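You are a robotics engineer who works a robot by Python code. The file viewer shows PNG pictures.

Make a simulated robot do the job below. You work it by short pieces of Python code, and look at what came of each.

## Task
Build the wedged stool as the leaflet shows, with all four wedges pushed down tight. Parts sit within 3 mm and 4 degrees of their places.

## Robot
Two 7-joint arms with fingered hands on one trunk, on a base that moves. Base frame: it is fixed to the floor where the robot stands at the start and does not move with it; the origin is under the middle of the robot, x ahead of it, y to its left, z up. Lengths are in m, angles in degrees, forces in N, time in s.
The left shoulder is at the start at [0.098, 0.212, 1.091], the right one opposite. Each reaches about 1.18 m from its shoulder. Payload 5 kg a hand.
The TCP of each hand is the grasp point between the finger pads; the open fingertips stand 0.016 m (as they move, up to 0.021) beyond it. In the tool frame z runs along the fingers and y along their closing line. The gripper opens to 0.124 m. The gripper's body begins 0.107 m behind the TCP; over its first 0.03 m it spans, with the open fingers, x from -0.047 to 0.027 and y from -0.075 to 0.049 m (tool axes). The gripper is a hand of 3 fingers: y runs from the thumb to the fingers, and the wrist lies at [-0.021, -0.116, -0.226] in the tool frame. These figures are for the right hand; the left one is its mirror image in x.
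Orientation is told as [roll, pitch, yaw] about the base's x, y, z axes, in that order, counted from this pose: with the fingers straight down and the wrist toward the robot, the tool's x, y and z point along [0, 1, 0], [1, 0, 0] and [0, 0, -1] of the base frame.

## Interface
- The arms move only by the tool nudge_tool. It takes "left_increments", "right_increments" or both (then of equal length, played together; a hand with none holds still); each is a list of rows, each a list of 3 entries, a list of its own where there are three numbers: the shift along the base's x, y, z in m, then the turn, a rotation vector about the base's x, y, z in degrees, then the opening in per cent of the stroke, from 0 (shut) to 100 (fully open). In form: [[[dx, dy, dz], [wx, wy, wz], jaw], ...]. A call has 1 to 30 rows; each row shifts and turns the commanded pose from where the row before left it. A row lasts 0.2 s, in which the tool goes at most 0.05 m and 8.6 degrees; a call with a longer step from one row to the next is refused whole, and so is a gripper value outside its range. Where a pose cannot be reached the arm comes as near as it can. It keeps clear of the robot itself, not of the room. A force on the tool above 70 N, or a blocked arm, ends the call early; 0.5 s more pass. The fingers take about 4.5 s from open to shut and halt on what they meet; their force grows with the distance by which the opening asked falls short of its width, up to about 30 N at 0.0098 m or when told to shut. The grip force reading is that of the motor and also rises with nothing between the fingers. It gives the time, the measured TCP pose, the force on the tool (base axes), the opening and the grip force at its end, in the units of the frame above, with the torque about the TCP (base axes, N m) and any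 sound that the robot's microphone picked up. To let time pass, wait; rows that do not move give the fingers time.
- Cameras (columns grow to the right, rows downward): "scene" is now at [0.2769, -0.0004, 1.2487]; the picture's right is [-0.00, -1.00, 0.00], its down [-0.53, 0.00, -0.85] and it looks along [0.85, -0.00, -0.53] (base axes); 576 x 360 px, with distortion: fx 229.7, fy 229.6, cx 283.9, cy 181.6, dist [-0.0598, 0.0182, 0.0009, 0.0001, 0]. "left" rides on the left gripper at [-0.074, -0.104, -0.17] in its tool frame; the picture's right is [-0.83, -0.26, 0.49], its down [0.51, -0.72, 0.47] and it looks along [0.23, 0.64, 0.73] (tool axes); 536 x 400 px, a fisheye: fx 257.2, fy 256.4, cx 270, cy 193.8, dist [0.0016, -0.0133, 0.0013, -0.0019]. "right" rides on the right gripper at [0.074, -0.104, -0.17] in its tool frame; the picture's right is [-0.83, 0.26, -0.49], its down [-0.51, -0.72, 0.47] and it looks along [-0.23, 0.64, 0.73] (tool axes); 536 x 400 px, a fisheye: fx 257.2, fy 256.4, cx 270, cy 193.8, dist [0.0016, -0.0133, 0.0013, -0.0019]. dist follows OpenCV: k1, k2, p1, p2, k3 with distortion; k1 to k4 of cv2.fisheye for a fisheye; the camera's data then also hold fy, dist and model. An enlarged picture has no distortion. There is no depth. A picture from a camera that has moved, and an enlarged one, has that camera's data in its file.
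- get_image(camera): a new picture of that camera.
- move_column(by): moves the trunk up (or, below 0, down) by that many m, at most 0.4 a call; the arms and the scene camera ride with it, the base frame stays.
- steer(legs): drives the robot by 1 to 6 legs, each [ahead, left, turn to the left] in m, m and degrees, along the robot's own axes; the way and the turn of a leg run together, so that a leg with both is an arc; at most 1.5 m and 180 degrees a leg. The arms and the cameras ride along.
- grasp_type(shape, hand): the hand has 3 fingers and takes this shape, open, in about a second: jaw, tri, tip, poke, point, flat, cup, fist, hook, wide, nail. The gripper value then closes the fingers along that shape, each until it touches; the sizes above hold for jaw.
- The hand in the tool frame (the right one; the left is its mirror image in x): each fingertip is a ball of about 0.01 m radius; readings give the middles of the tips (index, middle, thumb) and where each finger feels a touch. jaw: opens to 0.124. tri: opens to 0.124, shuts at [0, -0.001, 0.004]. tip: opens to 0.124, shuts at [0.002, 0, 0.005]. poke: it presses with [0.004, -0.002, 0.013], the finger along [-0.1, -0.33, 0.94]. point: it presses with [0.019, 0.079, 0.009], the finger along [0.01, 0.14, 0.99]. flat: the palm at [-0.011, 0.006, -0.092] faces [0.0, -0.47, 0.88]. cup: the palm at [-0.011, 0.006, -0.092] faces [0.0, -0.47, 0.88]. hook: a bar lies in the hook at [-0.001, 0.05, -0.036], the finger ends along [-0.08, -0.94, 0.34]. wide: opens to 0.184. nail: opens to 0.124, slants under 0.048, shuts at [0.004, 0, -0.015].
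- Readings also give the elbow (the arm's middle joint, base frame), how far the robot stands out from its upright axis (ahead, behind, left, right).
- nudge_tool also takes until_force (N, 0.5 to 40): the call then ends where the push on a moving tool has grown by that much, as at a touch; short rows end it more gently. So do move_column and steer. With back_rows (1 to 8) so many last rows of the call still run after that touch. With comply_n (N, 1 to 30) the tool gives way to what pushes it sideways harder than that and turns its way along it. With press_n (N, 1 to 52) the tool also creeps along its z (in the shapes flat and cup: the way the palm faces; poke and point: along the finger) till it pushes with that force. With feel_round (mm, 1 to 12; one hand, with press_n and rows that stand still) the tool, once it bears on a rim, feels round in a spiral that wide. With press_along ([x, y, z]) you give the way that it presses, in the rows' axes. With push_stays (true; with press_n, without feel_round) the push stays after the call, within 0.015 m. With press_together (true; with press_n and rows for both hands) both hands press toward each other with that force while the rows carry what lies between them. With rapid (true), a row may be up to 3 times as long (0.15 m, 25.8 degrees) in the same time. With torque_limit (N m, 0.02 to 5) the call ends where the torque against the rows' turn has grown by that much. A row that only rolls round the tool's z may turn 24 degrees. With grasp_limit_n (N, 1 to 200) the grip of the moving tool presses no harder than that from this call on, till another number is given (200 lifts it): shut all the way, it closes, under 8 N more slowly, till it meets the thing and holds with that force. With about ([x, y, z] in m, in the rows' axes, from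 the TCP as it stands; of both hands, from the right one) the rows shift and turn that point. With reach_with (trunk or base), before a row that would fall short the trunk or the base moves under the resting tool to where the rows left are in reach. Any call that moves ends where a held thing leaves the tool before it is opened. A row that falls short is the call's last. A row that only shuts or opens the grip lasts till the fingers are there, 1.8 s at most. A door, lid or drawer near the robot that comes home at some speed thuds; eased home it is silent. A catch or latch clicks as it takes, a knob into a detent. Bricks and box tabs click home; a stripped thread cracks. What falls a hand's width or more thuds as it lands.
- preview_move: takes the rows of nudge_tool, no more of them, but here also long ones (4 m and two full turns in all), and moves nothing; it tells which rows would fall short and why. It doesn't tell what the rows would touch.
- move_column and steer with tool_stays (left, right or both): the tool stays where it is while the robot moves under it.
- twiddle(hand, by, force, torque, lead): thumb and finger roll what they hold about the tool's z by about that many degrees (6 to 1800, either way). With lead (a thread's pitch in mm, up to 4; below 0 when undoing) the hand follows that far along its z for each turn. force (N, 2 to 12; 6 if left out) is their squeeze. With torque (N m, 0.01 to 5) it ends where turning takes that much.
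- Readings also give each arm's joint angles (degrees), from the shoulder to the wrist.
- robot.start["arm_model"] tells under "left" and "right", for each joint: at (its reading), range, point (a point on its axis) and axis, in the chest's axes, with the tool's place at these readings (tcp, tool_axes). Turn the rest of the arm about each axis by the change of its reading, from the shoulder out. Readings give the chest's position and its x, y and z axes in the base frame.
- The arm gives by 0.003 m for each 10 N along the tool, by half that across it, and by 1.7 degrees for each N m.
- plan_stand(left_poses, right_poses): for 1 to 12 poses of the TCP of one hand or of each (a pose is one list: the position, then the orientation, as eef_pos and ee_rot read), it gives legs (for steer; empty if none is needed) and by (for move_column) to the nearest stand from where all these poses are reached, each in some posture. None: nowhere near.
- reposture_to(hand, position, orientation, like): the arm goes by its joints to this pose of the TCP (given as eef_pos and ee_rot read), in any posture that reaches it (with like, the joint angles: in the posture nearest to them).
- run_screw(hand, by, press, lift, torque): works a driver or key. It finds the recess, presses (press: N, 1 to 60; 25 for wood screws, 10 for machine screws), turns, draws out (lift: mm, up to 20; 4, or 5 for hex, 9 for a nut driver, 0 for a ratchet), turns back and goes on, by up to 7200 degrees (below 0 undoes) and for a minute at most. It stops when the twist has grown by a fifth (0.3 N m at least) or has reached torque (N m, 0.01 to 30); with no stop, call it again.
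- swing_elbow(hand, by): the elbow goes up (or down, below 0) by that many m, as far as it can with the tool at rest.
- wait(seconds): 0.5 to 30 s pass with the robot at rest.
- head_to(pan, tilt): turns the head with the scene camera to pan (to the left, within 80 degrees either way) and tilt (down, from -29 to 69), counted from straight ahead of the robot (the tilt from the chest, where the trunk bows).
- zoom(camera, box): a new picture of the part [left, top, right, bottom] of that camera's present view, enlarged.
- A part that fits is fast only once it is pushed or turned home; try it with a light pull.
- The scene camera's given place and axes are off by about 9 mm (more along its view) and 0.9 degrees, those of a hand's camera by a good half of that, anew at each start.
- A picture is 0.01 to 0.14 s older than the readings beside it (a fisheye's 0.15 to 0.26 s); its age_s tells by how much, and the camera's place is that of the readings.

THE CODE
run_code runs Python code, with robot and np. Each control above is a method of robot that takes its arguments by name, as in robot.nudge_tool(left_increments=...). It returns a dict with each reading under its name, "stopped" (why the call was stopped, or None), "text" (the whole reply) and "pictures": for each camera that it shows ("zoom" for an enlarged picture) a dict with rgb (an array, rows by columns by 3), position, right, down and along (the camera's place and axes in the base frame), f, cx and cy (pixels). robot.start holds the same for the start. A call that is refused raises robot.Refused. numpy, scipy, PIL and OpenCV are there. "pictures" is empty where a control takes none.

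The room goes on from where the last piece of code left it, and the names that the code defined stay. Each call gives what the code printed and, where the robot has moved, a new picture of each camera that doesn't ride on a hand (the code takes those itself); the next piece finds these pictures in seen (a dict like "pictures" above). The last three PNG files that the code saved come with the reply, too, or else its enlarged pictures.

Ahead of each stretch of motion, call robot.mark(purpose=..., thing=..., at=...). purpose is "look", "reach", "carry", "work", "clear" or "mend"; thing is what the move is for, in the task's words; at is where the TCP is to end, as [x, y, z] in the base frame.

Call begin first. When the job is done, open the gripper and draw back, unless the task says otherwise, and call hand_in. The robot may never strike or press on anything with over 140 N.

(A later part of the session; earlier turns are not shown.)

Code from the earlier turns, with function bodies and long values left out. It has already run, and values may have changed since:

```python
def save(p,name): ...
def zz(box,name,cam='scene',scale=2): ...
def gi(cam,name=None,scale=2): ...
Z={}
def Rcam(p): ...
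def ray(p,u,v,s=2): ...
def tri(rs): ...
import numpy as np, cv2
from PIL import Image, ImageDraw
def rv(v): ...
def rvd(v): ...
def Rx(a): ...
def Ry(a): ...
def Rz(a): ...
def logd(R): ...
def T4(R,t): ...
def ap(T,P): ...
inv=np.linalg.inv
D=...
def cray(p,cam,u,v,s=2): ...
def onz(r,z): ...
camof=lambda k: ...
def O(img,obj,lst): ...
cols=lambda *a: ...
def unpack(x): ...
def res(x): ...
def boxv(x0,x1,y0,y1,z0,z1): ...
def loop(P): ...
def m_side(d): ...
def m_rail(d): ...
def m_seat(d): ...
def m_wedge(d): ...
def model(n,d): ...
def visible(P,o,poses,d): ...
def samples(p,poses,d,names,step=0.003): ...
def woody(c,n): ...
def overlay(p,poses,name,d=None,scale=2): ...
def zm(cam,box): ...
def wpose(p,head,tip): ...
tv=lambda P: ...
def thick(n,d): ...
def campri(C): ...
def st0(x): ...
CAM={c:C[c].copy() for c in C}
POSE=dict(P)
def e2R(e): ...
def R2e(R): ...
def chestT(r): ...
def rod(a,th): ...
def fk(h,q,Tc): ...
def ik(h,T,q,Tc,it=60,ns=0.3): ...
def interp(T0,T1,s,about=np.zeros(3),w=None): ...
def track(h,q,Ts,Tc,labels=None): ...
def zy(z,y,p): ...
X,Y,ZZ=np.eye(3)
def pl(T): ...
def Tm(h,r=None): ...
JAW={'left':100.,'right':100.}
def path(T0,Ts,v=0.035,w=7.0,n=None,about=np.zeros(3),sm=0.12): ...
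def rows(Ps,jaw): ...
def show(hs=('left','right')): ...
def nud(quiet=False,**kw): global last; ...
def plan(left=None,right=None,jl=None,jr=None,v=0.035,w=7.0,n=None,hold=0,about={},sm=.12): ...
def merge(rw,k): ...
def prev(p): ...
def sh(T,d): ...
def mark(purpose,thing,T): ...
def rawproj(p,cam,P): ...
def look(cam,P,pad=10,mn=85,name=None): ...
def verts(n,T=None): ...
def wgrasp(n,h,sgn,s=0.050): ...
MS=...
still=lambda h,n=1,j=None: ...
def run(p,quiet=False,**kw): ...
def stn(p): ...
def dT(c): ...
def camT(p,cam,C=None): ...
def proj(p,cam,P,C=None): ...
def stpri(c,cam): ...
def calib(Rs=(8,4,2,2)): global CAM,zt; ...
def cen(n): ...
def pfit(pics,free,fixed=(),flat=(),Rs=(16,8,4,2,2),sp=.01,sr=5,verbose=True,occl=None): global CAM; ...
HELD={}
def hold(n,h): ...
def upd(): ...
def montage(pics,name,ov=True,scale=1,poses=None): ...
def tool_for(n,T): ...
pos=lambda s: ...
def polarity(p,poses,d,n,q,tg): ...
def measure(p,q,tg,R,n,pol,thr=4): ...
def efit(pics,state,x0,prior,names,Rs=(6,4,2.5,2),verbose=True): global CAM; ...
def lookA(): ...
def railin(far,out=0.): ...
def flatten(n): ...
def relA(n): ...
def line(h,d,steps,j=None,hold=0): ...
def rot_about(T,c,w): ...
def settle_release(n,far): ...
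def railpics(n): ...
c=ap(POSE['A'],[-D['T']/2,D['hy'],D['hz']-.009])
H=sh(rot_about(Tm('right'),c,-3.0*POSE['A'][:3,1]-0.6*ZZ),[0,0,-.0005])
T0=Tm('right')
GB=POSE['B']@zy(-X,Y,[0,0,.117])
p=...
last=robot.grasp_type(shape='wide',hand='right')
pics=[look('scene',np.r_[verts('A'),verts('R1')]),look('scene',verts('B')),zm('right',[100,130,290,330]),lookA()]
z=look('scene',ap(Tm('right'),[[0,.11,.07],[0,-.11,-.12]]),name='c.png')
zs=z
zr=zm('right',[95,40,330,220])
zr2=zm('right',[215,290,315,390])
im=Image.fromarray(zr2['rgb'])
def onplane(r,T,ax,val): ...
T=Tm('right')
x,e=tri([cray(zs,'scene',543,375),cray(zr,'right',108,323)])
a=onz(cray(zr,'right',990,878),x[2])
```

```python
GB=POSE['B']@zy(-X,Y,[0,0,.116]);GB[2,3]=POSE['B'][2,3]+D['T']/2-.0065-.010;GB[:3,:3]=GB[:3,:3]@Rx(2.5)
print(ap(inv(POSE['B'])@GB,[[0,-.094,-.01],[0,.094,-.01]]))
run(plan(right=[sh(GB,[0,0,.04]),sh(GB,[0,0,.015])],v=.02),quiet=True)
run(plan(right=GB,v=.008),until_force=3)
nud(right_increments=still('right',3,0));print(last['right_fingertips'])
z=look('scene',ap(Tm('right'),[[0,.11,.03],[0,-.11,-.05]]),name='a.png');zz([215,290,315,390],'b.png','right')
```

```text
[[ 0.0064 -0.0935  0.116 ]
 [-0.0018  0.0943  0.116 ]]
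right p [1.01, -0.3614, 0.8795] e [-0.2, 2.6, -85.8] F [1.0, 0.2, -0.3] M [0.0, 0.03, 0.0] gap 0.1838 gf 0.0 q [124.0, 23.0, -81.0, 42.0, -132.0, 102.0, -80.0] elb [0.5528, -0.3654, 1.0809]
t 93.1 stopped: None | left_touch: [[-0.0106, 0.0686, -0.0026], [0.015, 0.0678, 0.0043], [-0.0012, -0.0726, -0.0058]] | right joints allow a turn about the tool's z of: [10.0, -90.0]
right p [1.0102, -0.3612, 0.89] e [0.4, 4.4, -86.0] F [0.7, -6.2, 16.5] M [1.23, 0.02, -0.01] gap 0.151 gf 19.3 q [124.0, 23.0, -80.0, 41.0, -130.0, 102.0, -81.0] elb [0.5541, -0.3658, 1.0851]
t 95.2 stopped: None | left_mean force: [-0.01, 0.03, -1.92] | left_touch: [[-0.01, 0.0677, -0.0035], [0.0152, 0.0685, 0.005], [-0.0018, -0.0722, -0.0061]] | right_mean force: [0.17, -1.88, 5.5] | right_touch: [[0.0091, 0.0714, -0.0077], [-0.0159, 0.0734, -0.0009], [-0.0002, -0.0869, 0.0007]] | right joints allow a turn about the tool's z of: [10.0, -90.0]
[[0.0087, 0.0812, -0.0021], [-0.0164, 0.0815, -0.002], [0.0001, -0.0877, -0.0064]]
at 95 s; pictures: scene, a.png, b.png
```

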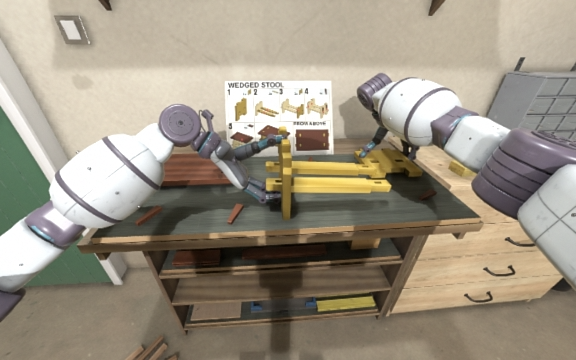

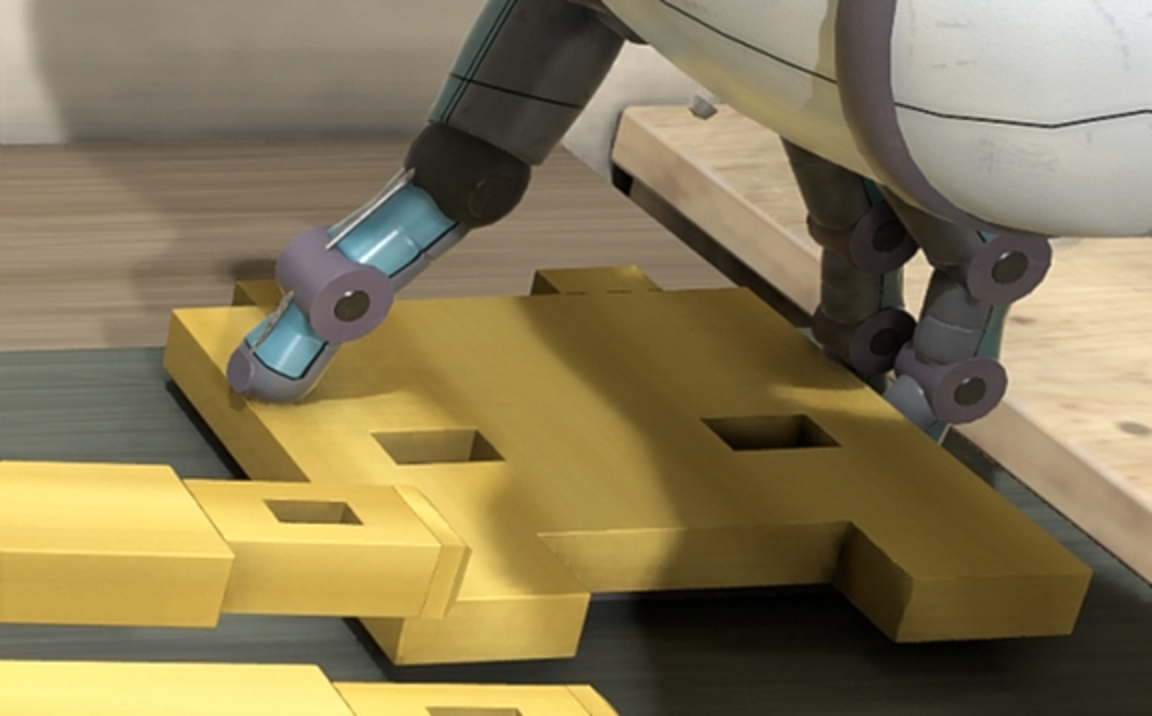

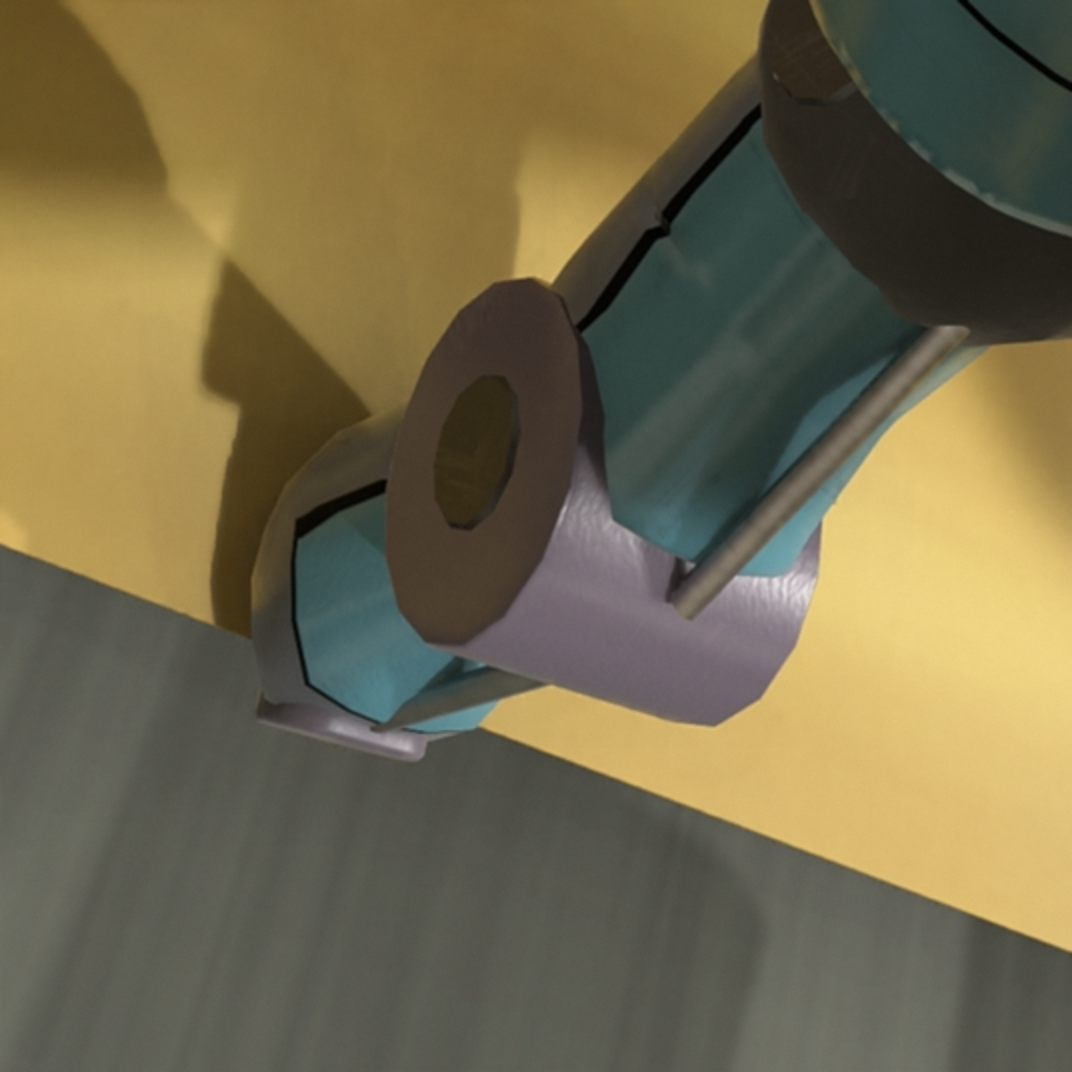

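```python
T0=Tm('right');mark('mend','second side',sh(T0,[-.01,0,.035]))
H=T4(e2R([0,0,-84]),[1.0,-.36,.915])
rw=[[[0,0,.006],[0,0,0],86],[[0,0,.010],[0,0,0],86],[[0,0,.012],[0,0,0],86],[[-.004,0,.010],[0,0,0],86]]+still('right',2,86)
nud(right_increments=rw)
POSE['B']=sh(POSE['B'],[0,.011,0])
pics=[look('scene',verts('B')),zm('right',[100,130,290,330]),look('left',verts('B')),look('left',verts('W3'))]
pfit(pics,['B'],['W3'],flat=['B'],Rs=(40,24,16,8,4,2));montage(pics,'a.png');print(POSE['B'])
Tc=chestT(last)
for c in ([.995,-.35,.89],[.92,-.38,.89]):
    print(c)
    track('right',last['right_joint angles'],[T4(e2R([0,0,a]),c) for a in (-86,-100,-115,-130,-145)],Tc,[-86,-100,-115,-130,-145])
    track('right',last['right_joint angles'],[T4(e2R([0,0,a]),c) for a in (0,30,50,70,90)],Tc,[0,30,50,70,90])
    for a in (-100,-115,-130,30,50,70,90): print(a,end=' ');prev(plan(right=T4(e2R([0,0,a]),c),w=8))
```

```text
74 0.26
B moved mm [-1.9  3.2 -0. ] deg [ 0.   -0.    0.44] sd [ 0.1  0.2 10. ] [5.   5.   0.03]
  st left [-0.1  1.   0.5] [-0.03 -0.05  0.14]
  st right [ 0.5 -1.6 -0.2] [0.12 0.08 0.06]
  st scene [-0.   0.1 -0. ] [-0.01 -0.02  0.  ]
[[ 0.      0.0819  0.9966  0.894 ]
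 [ 0.     -0.9966  0.0819 -0.3542]
 [ 1.      0.      0.      0.8871]
 [ 0.      0.      0.      1.    ]]
[0.995, -0.35, 0.89]
right -86 q [ 129.   25.  -95.   49. -121.  101.  -74.] err 0.000/0.000 margin 14/14 elbow [ 0.55 -0.38  1.12] wr [ 0.97 -0.24  1.12]
right -100 q [ 133.   18. -109.   37. -105.  102.  -66.] err 0.000/0.000 margin 13/13 elbow [ 0.56 -0.33  1.14] wr [ 0.99 -0.23  1.12]
right -115 q [ 130.    7. -111.   13. -102.  107.  -65.] err 0.005/0.005 margin 8/8 elbow [ 0.58 -0.24  1.11] wr [ 1.02 -0.24  1.12]
right -130 q [ 132.   12. -111.   22.  -95.  114.  -47.] err 0.043/0.043 margin 1/0 elbow [ 0.57 -0.28  1.13] wr [ 1.01 -0.24  1.13]
right -145 q [ 133.   12. -112.   22.  -88.  115.  -32.] err 0.078/0.078 margin 0/0 elbow [ 0.57 -0.28  1.14] wr [ 1.01 -0.25  1.14]
right 0 q [ 128.   45.  -90.   69. -106.   58. -151.] err 0.000/0.000 margin 21/18 elbow [ 0.46 -0.52  1.1 ] wr [ 0.88 -0.37  1.12]
right 30 q [ 121.   42.  -77.   58.  -88.   61. -172.] err 0.152/0.152 margin 0/0 elbow [ 0.48 -0.51  1.07] wr [ 0.91 -0.43  1.12]
right 50 q [ 119.   32.  -59.   37.  -88.   76. -172.] err 0.351/0.351 margin 0/0 elbow [ 0.52 -0.44  1.06] wr [ 0.96 -0.46  1.12]
right 70 q [ 125.   20.  -55.   14.  -88.   89. -172.] err 0.535/0.535 margin 0/0 elbow [ 0.56 -0.35  1.1 ] wr [ 0.99 -0.44  1.14]
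right 90 q [ 129.   13.  -55.   12.  -89.   97. -172.] err 0.704/0.704 margin 0/0 elbow [ 0.57 -0.29  1.14] wr [ 1.   -0.34  1.2 ]
-100 3 rows; preview: every row is in reach
right fingertips at the last pose, as now bent (base frame): [[0.987, -0.439, 0.898], [0.964, -0.435, 0.896], [1.01, -0.263, 0.898]]
-115 6 rows; preview: every row is in reach
right fingertips at the last pose, as now bent (base frame): [[0.964, -0.434, 0.898], [0.943, -0.424, 0.896], [1.032, -0.27, 0.897]]
-130 8 rows; preview: right hand would fall short: row 5, 6, 7 (row 5: the arm is stretched; short by 0.003 m and 5.0 degrees; no clear posture reaches the last pose from here; it does with the base 0.1 m ahead and 0.0 to the left; it does with the tool turned by [3.0, -30.0, 0.0] degrees about the base axes; with reach_with the robot looks for a place from which the rows are in reach)
right fingertips at the last pose, as now bent (base frame): [[0.943, -0.423, 0.898], [0.925, -0.408, 0.896], [1.051, -0.283, 0.897]]
30 17 rows; preview: right hand would fall short: row 15, 16 (row 15: joint 7 at its end (1 is at the shoulder); short by 0.002 m and 8.0 degrees; another posture of the arm reaches the last pose; with reach_with the robot looks for a place from which the rows are in reach)
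right fingertips at the last pose, as now bent (base frame): [[1.068, -0.298, 0.898], [1.08, -0.319, 0.896], [0.919, -0.394, 0.897]]
50 19 rows; preview: right hand would fall short: row 14, 15, 16, 17, 18 (row 14: joint 7 at its end (1 is at the shoulder); short by 0.001 m and 4.0 degrees; another posture of the arm reaches the last pose; with reach_with the robot looks for a place from which the rows are in reach)
right fingertips at the last pose, as now bent (base frame): [[1.045, -0.277, 0.897], [1.063, -0.292, 0.895], [0.937, -0.417, 0.897]]
70 22 rows; preview: right hand would fall short: row 15, 16, 17, 18, 19, 20, 21 (row 15: joint 7 at its end (1 is at the shoulder); short by 0.002 m and 7.0 degrees; another posture of the arm reaches the last pose; with reach_with the robot looks for a place from which the rows are in reach)
right fingertips at the last pose, as now bent (base frame): [[1.017, -0.264, 0.898], [1.04, -0.272, 0.896], [0.964, -0.433, 0.897]]
90 24 rows; preview: right hand would fall short: row 14, 15, 16, 17, 18, 19, 20, 21, 22, 23 (row 14: joint 7 at its end (1 is at the shoulder); short by 0.001 m and 6.0 degrees; no clear posture reaches the last pose from here; it does with the base 0.1 m ahead and 0.0 to the left; it does with the tool turned by [0.0, -30.0, 0.0] degrees about the base axes; with reach_with the robot looks for a place from which the rows are in reach)
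right fingertips at the last pose, as now bent (base frame): [[0.987, -0.26, 0.898], [1.011, -0.26, 0.896], [0.995, -0.437, 0.897]]
[0.92, -0.38, 0.89]
right -86 q [ 137.   36. -107.   70. -111.  101.  -63.] err 0.000/0.000 margin 14/12 elbow [ 0.5  -0.47  1.16] wr [ 0.89 -0.27  1.12]
right -100 q [ 141.   31. -118.   63.  -98.  102.  -53.] err 0.000/0.000 margin 13/13 elbow [ 0.52 -0.43  1.19] wr [ 0.92 -0.26  1.12]
right -115 q [ 141.   26. -123.   54.  -88.  105.  -45.] err 0.000/0.000 margin 10/10 elbow [ 0.53 -0.39  1.19] wr [ 0.95 -0.27  1.12]
right -130 q [ 140.   21. -127.   43.  -79.  109.  -37.] err 0.000/0.000 margin 6/6 elbow [ 0.55 -0.36  1.18] wr [ 0.98 -0.28  1.12]
right -145 q [ 136.   16. -129.   29.  -72.  115.  -31.] err 0.000/0.000 margin 0/0 elbow [ 0.56 -0.32  1.15] wr [ 1.   -0.3   1.12]
right 0 q [ 127.   55.  -89.   84. -109.   60. -146.] err 0.000/0.000 margin 26/17 elbow [ 0.4  -0.58  1.1 ] wr [ 0.8  -0.4   1.12]
right 30 q [ 121.   54.  -79.   75.  -88.   60. -172.] err 0.115/0.115 margin 0/0 elbow [ 0.41 -0.58  1.07] wr [ 0.83 -0.46  1.12]
right 50 q [ 111.   45.  -56.   62.  -88.   76. -172.] err 0.287/0.287 margin 0/0 elbow [ 0.45 -0.53  1.02] wr [ 0.88 -0.49  1.12]
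right 70 q [ 115.   34.  -49.   39.  -89.   91. -172.] err 0.460/0.460 margin 0/0 elbow [ 0.51 -0.46  1.04] wr [ 0.94 -0.5   1.12]
right 90 q [ 122.   25.  -51.   22.  -90.  102. -172.] err 0.607/0.624 margin 0/0 elbow [ 0.54 -0.39  1.08] wr [ 0.97 -0.48  1.13]
-100 5 rows; preview: every row is in reach
right fingertips at the last pose, as now bent (base frame): [[0.912, -0.469, 0.898], [0.889, -0.465, 0.896], [0.935, -0.293, 0.898]]
-115 6 rows; preview: every row is in reach
right fingertips at the last pose, as now bent (base frame): [[0.889, -0.464, 0.898], [0.868, -0.454, 0.896], [0.957, -0.3, 0.897]]
-130 8 rows; preview: every row is in reach
right fingertips at the last pose, as now bent (base frame): [[0.868, -0.453, 0.898], [0.85, -0.438, 0.896], [0.976, -0.312, 0.897]]
30 17 rows; preview: right hand would fall short: row 15, 16 (row 15: joint 7 at its end (1 is at the shoulder); short by 0.004 m and 5.0 degrees; another posture of the arm reaches the last pose; with reach_with the robot looks for a place from which the rows are in reach)
right fingertips at the last pose, as now bent (base frame): [[0.993, -0.328, 0.898], [1.005, -0.349, 0.896], [0.844, -0.424, 0.897]]
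50 19 rows; preview: right hand would fall short: row 15, 16, 17, 18 (row 15: joint 7 at its end (1 is at the shoulder); short by 0.006 m and 8.0 degrees; another posture of the arm reaches the last pose; with reach_with the robot looks for a place from which the rows are in reach)
right fingertips at the last pose, as now bent (base frame): [[0.97, -0.307, 0.897], [0.989, -0.323, 0.895], [0.863, -0.448, 0.897]]
70 22 rows; preview: right hand would fall short: row 15, 16, 17, 18, 19, 20, 21 (row 15: joint 7 at its end (1 is at the shoulder); short by 0.005 m and 7.0 degrees; another posture of the arm reaches the last pose; with reach_with the robot looks for a place from which the rows are in reach)
right fingertips at the last pose, as now bent (base frame): [[0.943, -0.294, 0.898], [0.965, -0.302, 0.896], [0.89, -0.463, 0.897]]
90 24 rows; preview: right hand would fall short: row 14, 15, 16, 17, 18, 19, 20, 21, 22, 23 (row 14: joint 7 at its end (1 is at the shoulder); short by 0.001 m and 3.0 degrees; another posture of the arm reaches the last pose; with reach_with the robot looks for a place from which the rows are in reach)
right fingertips at the last pose, as now bent (base frame): [[0.912, -0.291, 0.898], [0.936, -0.291, 0.896], [0.92, -0.468, 0.897]]
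at 97 s; pictures: scene, a.png
```

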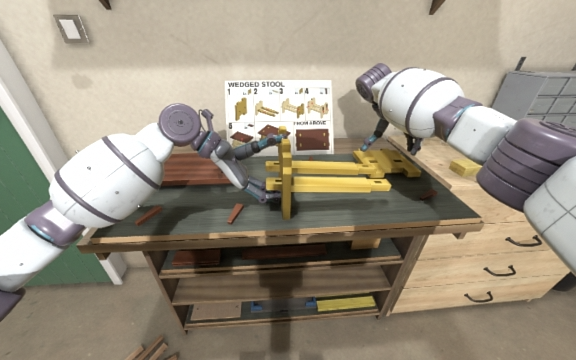

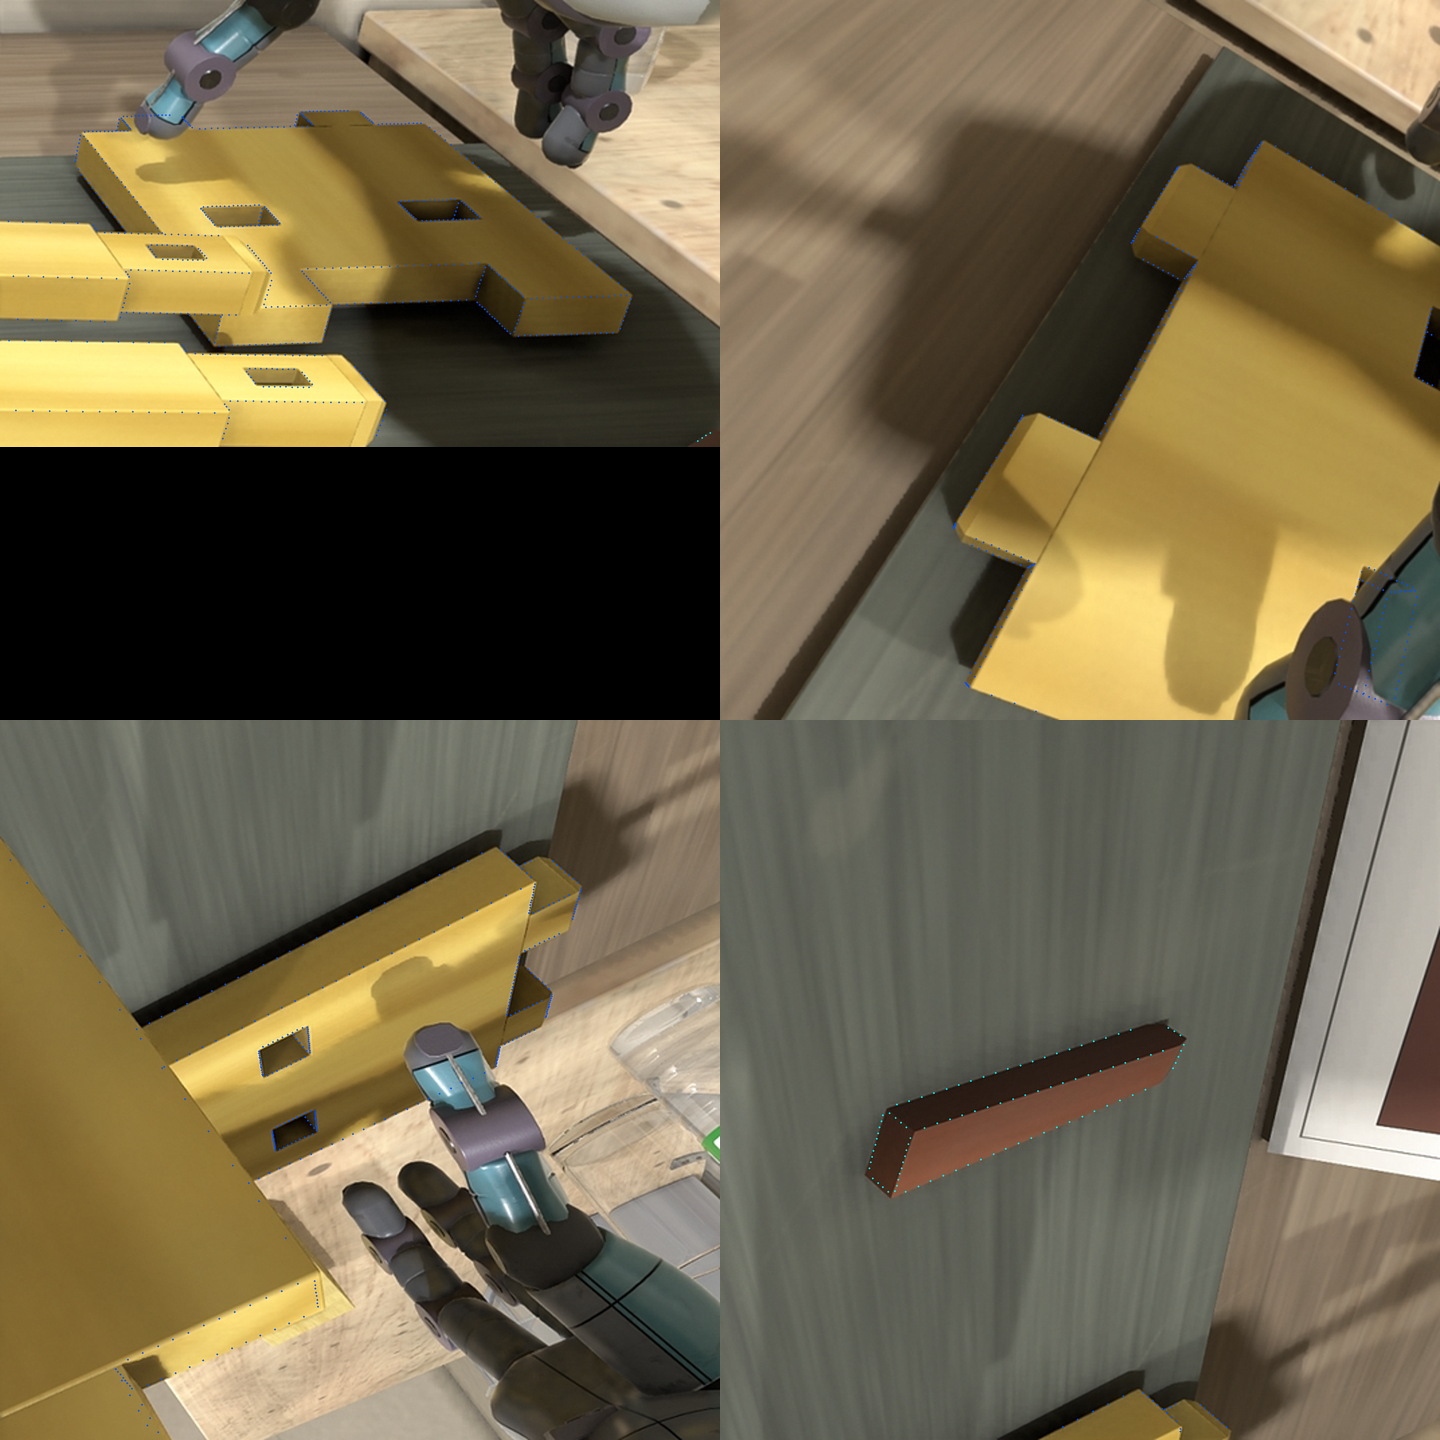

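```python
def bright(p,name,g=.45):
    a=(255*(p['rgb']/255.)**g).astype(np.uint8);im=Image.fromarray(a);im.resize((im.width*2,im.height*2),Image.BICUBIC).save(name)
bright(Z['s_sideB'],'a.png');z=look('scene',ap(POSE['B'],[[0,0,.03]]));bright(z,'b.png');bright(Z['l_seat'],'c.png')
```

```text
at 97 s; pictures: a.png, b.png, c.png
```

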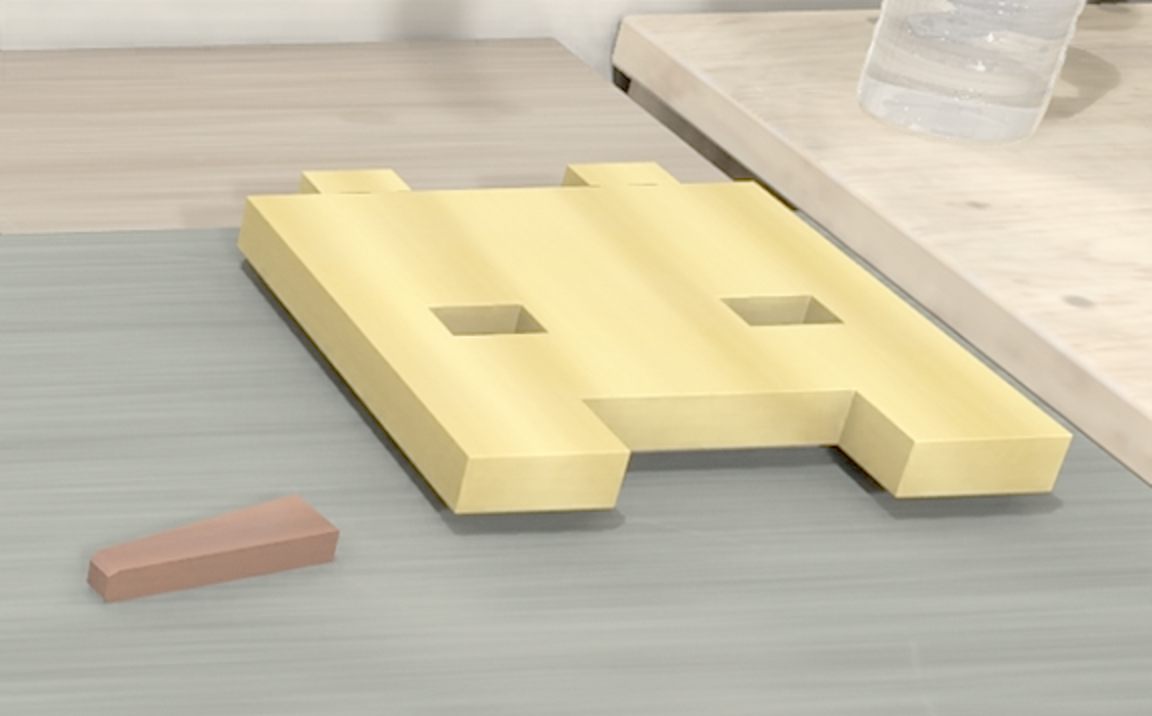

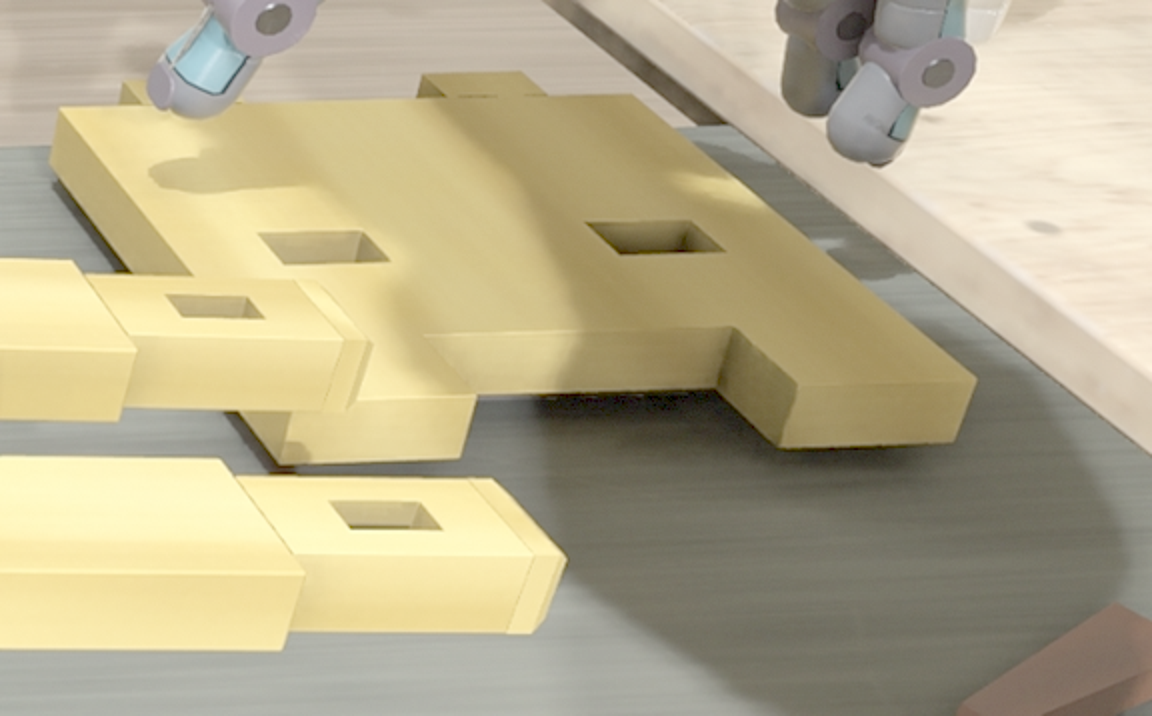

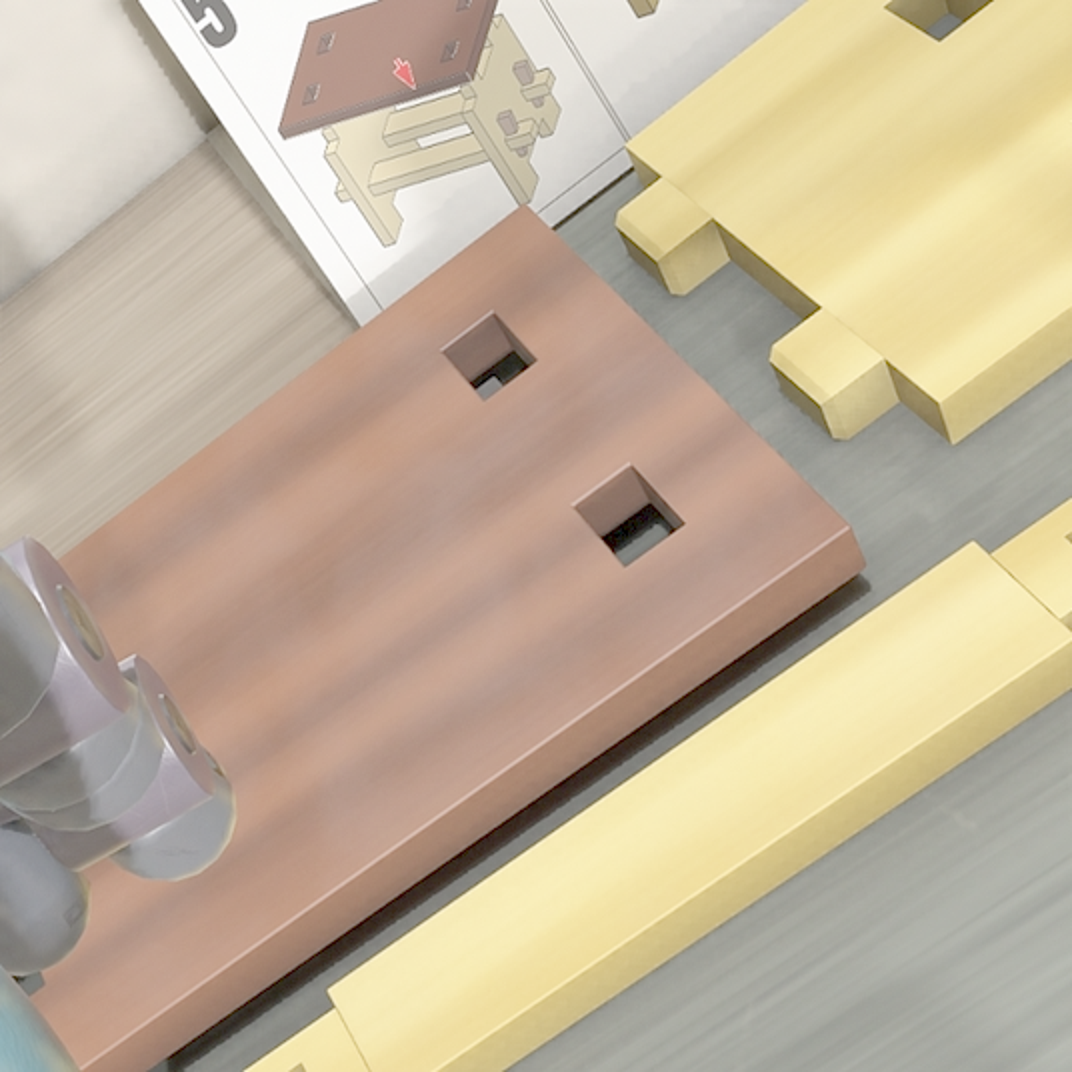

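```python
P1=T4(e2R([0,-15,-30]),[.93,-.39,1.04]);P2=T4(e2R([0,-10,4.7]),[.975,-.355,1.0])
q1=track('right',last['right_joint angles'],[P1],Tc)
q2=ik('right',P2,q1*[1,1,1,1,1,-1,1]+[0,0,0,0,180,0,180],Tc,80)[0];print(q2)
pts=np.array([[0,.11,0],[0,-.11,0],[.074,-.104,-.17]])
for s in np.linspace(0,1,9):
    F=fk('right',q1*(1-s)+q2*s,Tc)[0];print(F[:3,3].round(3),ap(F,pts).round(2).tolist())
c=np.array([.985,-.35,.895])
q=track('right',q2,[T4(e2R([0,0,a]),c) for a in (4,76,0,-104)]+[zy(Y,-ZZ,[.81,-.3,1.0])],Tc)
```

```text
right 0 q [ 139.   53.  -93.   91. -130.   78. -109.] err 0.000/0.000 margin 31/16 elbow [ 0.41 -0.57  1.16] wr [ 0.77 -0.32  1.23]
[124.9217  50.5214 -74.593   79.1672  67.1825 -61.1593  26.0938]
[ 0.93 -0.39  1.04] [[1.02, -0.44, 1.07], [0.84, -0.34, 1.01], [0.84, -0.25, 1.18]]
[ 0.936 -0.258  1.04 ] [[1.03, -0.32, 1.03], [0.84, -0.2, 1.05], [0.85, -0.24, 1.23]]
[ 0.939 -0.166  1.114] [[1.02, -0.21, 1.05], [0.86, -0.13, 1.17], [0.87, -0.28, 1.28]]
[ 0.961 -0.153  1.217] [[1.02, -0.15, 1.13], [0.9, -0.16, 1.31], [0.89, -0.34, 1.28]]
[ 1.003 -0.214  1.285] [[1.05, -0.15, 1.21], [0.96, -0.28, 1.36], [0.9, -0.39, 1.23]]
[ 1.047 -0.307  1.278] [[1.09, -0.21, 1.25], [1.01, -0.41, 1.31], [0.89, -0.4, 1.16]]
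[ 1.066 -0.378  1.199] [[1.12, -0.29, 1.22], [1.01, -0.47, 1.17], [0.87, -0.36, 1.12]]
[ 1.042 -0.394  1.088] [[1.13, -0.34, 1.13], [0.96, -0.45, 1.04], [0.85, -0.32, 1.12]]
[ 0.975 -0.355  1.   ] [[1.08, -0.35, 1.02], [0.87, -0.36, 0.98], [0.84, -0.29, 1.15]]
right 0 q [120.  45. -76.  71.  69. -63.  23.] err 0.000/0.000 margin 50/48 elbow [ 0.46 -0.53  1.06] wr [ 0.87 -0.38  1.12]
right 1 q [124.  26. -68.  23. 106. -90. -79.] err 0.000/0.000 margin 21/21 elbow [ 0.54 -0.39  1.09] wr [ 0.98 -0.47  1.12]
right 2 q [122.  46. -79.  72.  68. -64.  29.] err 0.000/0.000 margin 48/33 elbow [ 0.46 -0.53  1.07] wr [ 0.87 -0.37  1.12]
right 3 q [ 135.   18. -113.   37.   79. -103.  118.] err 0.000/0.000 margin 12/12 elbow [ 0.56 -0.33  1.15] wr [ 0.99 -0.23  1.12]
right 4 q [117.  61. -74.  78. 135. -82. 106.] err 0.000/0.000 margin 29/14 elbow [ 0.36 -0.61  1.06] wr [ 0.79 -0.53  1.12]
at 97 s; pictures: none, as the robot has not moved
```

```python
P1=T4(e2R([5,-22,-15]),[.93,-.39,1.05]);P2=T4(e2R([5,-20,4.7]),[.95,-.365,1.04])
GB=POSE['B']@zy(-X,ZZ,[0,-.002,.100]);mark('mend','second side',GB)
p=plan(right=[sh(Tm('right'),[-.01,0,.03]),P1],v=.03);t=prev(p);run(p)
q1=np.array(last['right_joint angles']);q2=ik('right',P2,q1*[1,1,1,1,1,-1,1]+[0,0,0,0,180,0,180],Tc,80)[0];print(q2)
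try:
    last=robot.reposture_to(hand='right',position=pl(P2)[:3],orientation=pl(P2)[3:],like=q2.tolist());show()
except robot.Refused as e: print('refused',e)
```

```text
14 rows; preview: every row is in reach
right fingertips at the last pose, as now bent (base frame): [[1.008, -0.404, 1.092], [1.003, -0.427, 1.088], [0.848, -0.369, 1.024]]
right p [0.9304, -0.3901, 1.0512] e [5.0, -22.2, -15.1] F [-0.5, -0.8, -0.4] M [0.01, -0.04, 0.02] gap 0.1562 gf 0.0 q [127.0, 60.0, -78.0, 96.0, -132.0, 63.0, -122.0] elb [0.3702, -0.6076, 1.1063]
t 99.8 stopped: None | left_touch: [[-0.0105, 0.0679, -0.0031], [0.0147, 0.0669, 0.0043], [-0.0005, -0.0716, -0.0062]] | right joints allow a turn about the tool's z of: [310.0, -30.0]
[120.1486  57.2811 -67.1265  87.9509  65.3406 -54.1562  29.233 ]
left p [0.7805, 0.0081, 0.9671] e [-2.5, 88.2, 92.4] F [-0.6, 0.0, -0.4] M [0.23, 0.08, 0.02] gap 0.1346 gf 29.9 q [94.0, 40.0, -45.0, 101.0, 99.0, -74.0, 144.0] elb [0.4389, 0.4997, 0.9152]
right p [0.9508, -0.3663, 1.0396] e [4.7, -20.1, 4.7] F [0.1, 0.4, 0.5] M [-0.04, 0.01, -0.01] gap 0.1562 gf 0.0 q [122.0, 58.0, -70.0, 88.0, 66.0, -53.0, 30.0] elb [0.3785, -0.5992, 1.0888]
t 105.8 stopped: None | left_touch: [[-0.0104, 0.0679, -0.0037], [0.0149, 0.0671, 0.0044], [-0.001, -0.072, -0.0066]]
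at 106 s; pictures: scene
```

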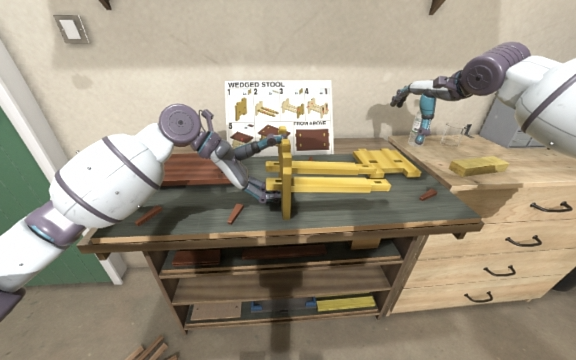

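```python
GB=POSE['B']@zy(-X,ZZ,[-.001,-.0035,.100])
run(plan(right=[sh(GB,[-.005,0,.07]),sh(GB,[0,0,.028])],jr=83,v=.025,hold=2))
r1=gi('right');MS['right'].append(inv(Tm('right'))@T4(Rcam(r1),r1['position']))
pics=[look('scene',verts('B')),zm('right',[200,140,330,390]),look('left',verts('B')),look('left',verts('W3')),look('right',verts('W3'))]
pfit(pics,['B'],['W3'],flat=['B'],Rs=(16,8,4,2));montage(pics[:4],'a.png')
def Mavg(h):
    A=np.mean(MS[h],0);u,s,vt=np.linalg.svd(A[:3,:3]);return T4(u@vt,A[:3,3])
def Tv(p): return camT(p,p['cam'])@inv(dT(CAM[p['cam']]))@inv(Mavg(p['cam']))
print(ap(inv(POSE['B'])@Tv(pics[1]),last['right_fingertips']),ap(inv(POSE['B'])@Tm('right'),last['right_fingertips']))
```

```text
right p [0.9925, -0.3401, 0.9137] e [0.3, 0.0, 4.8] F [-0.3, 0.5, -0.3] M [-0.01, 0.0, 0.01] gap 0.1528 gf 0.1 q [122.0, 44.0, -77.0, 69.0, 71.0, -64.0, 21.0] elb [0.4653, -0.5183, 1.0771]
t 107.9 stopped: None | left_mean force: [0.34, -0.14, -0.62] | left_touch: [[-0.0098, 0.0682, -0.0025], [0.0152, 0.0673, 0.0051], [-0.0012, -0.0719, -0.0064]] | right_mean force: [-0.15, 0.08, 0.06] | right joints allow a turn about the tool's z of: [110.0, -70.0]
fit: s/B 290/341 0.16 r/B 225/353 0.20 l/B 185/211 0.13 l/B 10/16 0.25 l/W3 71/74 0.20 r/W3 46/74 0.10
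B moved mm [ 0.2 -0.7  0. ] deg [ 0.   -0.   -0.12] sd [ 0.1  0.1 10. ] [5.   5.   0.03]
  st left [0.1 0.9 0.5] [-0.03 -0.08  0.13]
  st right [-0.3  0.6  1.1] [ 0.01 -0.02 -0.01]
  st scene [ 0. -0. -0.] [-0.01  0.01  0.01]
[[ 0.0309 -0.0139  0.185 ]
 [ 0.0297  0.01    0.1866]
 [ 0.0331 -0.0053  0.013 ]] [[ 0.0315 -0.0149  0.1843]
 [ 0.0304  0.009   0.1859]
 [ 0.0335 -0.0064  0.0122]]
at 108 s; pictures: scene, a.png
```

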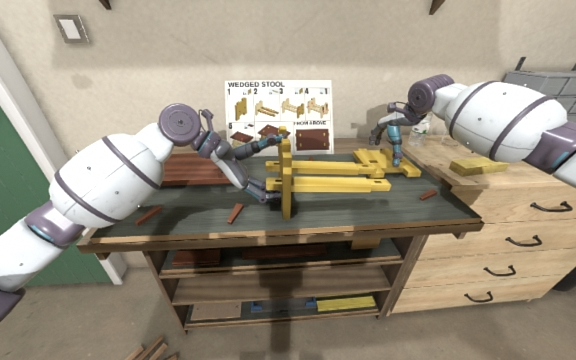

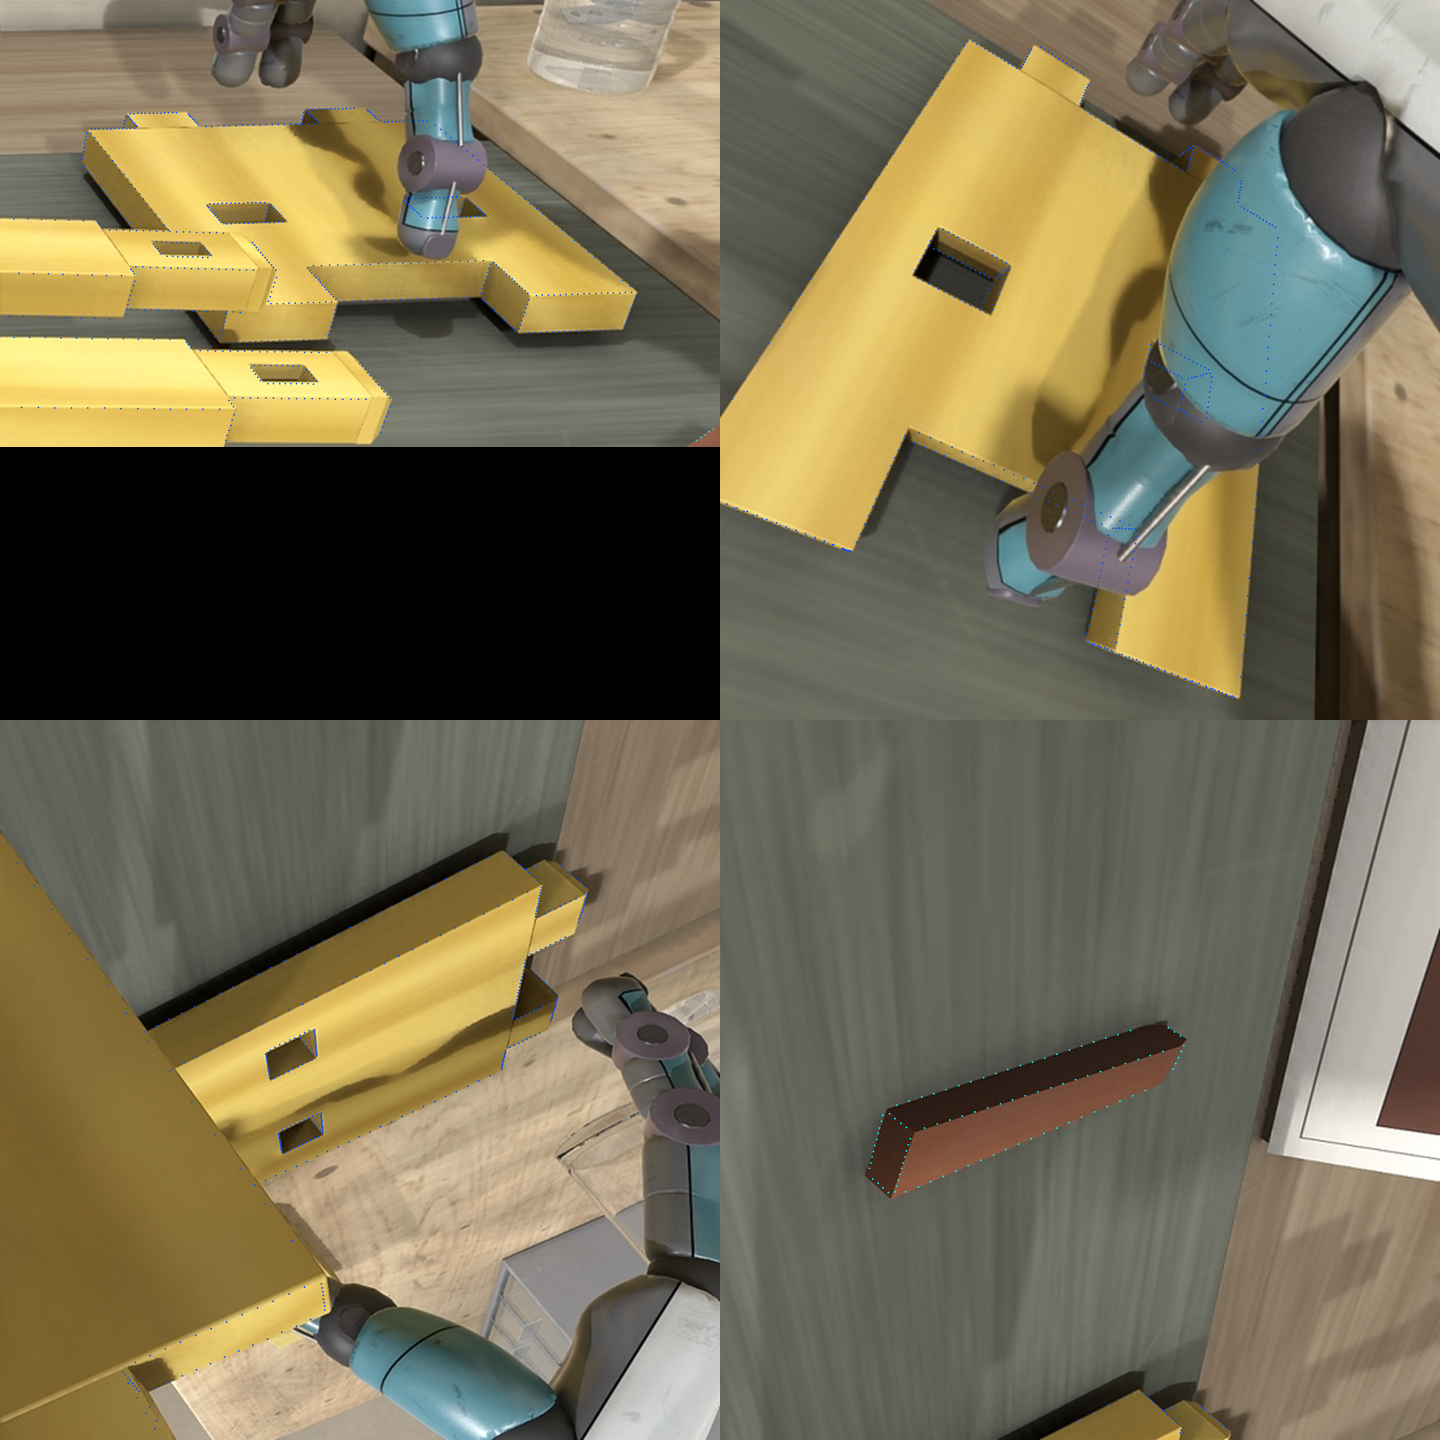

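```python
GB=POSE['B']@zy(-X,ZZ,[-.001,-.0035,.100])
run(plan(right=GB,v=.009),until_force=4);nud(right_increments=still('right',2,0));hold('B','right');T0=Tm('right');B0=POSE['B'].copy()
if last['right_finger_gap']>.128:
    cB=ap(B0,[0,0,.093])
    run(plan(right=[sh(T0,[0,0,.02]),sh(rot_about(T0,cB,[0,0,36]),[-.003,-.008,.036])],v=.015,w=6,hold=2));upd()
    pics=[look('scene',verts('B',B0)),zm('right',[200,140,330,390]),look('left',verts('B',B0))]
    pfit(pics,['B'],[],Rs=(24,16,8,4,2));bright(pics[0],'a.png',.6);bright(pics[2],'b.png',.6)
```

```text
right p [0.9938, -0.3454, 0.8871] e [-0.1, 0.0, 4.3] F [0.2, 0.7, 0.0] M [0.02, 0.01, -0.02] gap 0.1528 gf 0.0 q [120.0, 44.0, -77.0, 69.0, 70.0, -62.0, 22.0] elb [0.4651, -0.5183, 1.0635]
t 109.6 stopped: None | left_touch: [[-0.0101, 0.0681, -0.0032], [0.0152, 0.0668, 0.0055], [-0.0008, -0.0726, -0.0057]] | right joints allow a turn about the tool's z of: [110.0, -70.0]
right p [0.9933, -0.345, 0.8872] e [0.0, 0.3, 4.5] F [-2.2, -0.8, 1.2] M [0.06, 0.23, 0.04] gap 0.1375 gf 30.3 q [120.0, 44.0, -77.0, 69.0, 70.0, -62.0, 22.0] elb [0.4652, -0.5181, 1.0631]
t 111.3 stopped: None | left_mean force: [0.21, 0.24, -1.09] | left_touch: [[-0.0105, 0.0682, -0.0032], [0.015, 0.0666, 0.0049], [-0.0009, -0.0723, -0.0056]] | right_mean force: [-0.35, 0.07, 0.73] | right_touch: [[0.009, 0.0689, -0.0088], [-0.0159, 0.0697, 0.0018], [-0.0003, -0.0706, -0.0068]] | right joints allow a turn about the tool's z of: [110.0, -70.0]
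right p [0.9872, -0.3476, 0.9225] e [0.1, 0.1, 40.4] F [0.3, 0.4, -1.9] M [0.04, 0.02, -0.05] gap 0.1345 gf 29.8 q [120.0, 40.0, -68.0, 55.0, 94.0, -69.0, -30.0] elb [0.4855, -0.4971, 1.0659]
t 113.8 stopped: None | left_mean force: [-0.37, 0.46, -0.17] | left_touch: [[-0.0099, 0.0679, -0.0021], [0.0149, 0.0667, 0.0055], [-0.0005, -0.0719, -0.0057]] | right_mean force: [0.25, 0.14, -2.45] | right_touch: [[0.0092, 0.0699, -0.0078], [-0.0151, 0.0715, 0.0019], [0.0013, -0.0688, -0.0058]] | right joints allow a turn about the tool's z of: [150.0, -30.0]
fit: s/B 291/369 0.18 r/B 218/342 0.14 l/B 170/261 0.24
B moved mm [ 0.  -0.2 -2.6] deg [ 0.62 -0.32  0.06] sd [0.2 0.2 0.2] [0.03 0.03 0.03]
  st left [0.1 0.6 0.3] [-0.04 -0.06  0.05]
  st right [ 0.1 -0.2  0.3] [ 0.05 -0.01 -0.02]
  st scene [-0.1  0.   0. ] [-0.01 -0.01 -0.01]
at 114 s; pictures: scene, a.png, b.png
```

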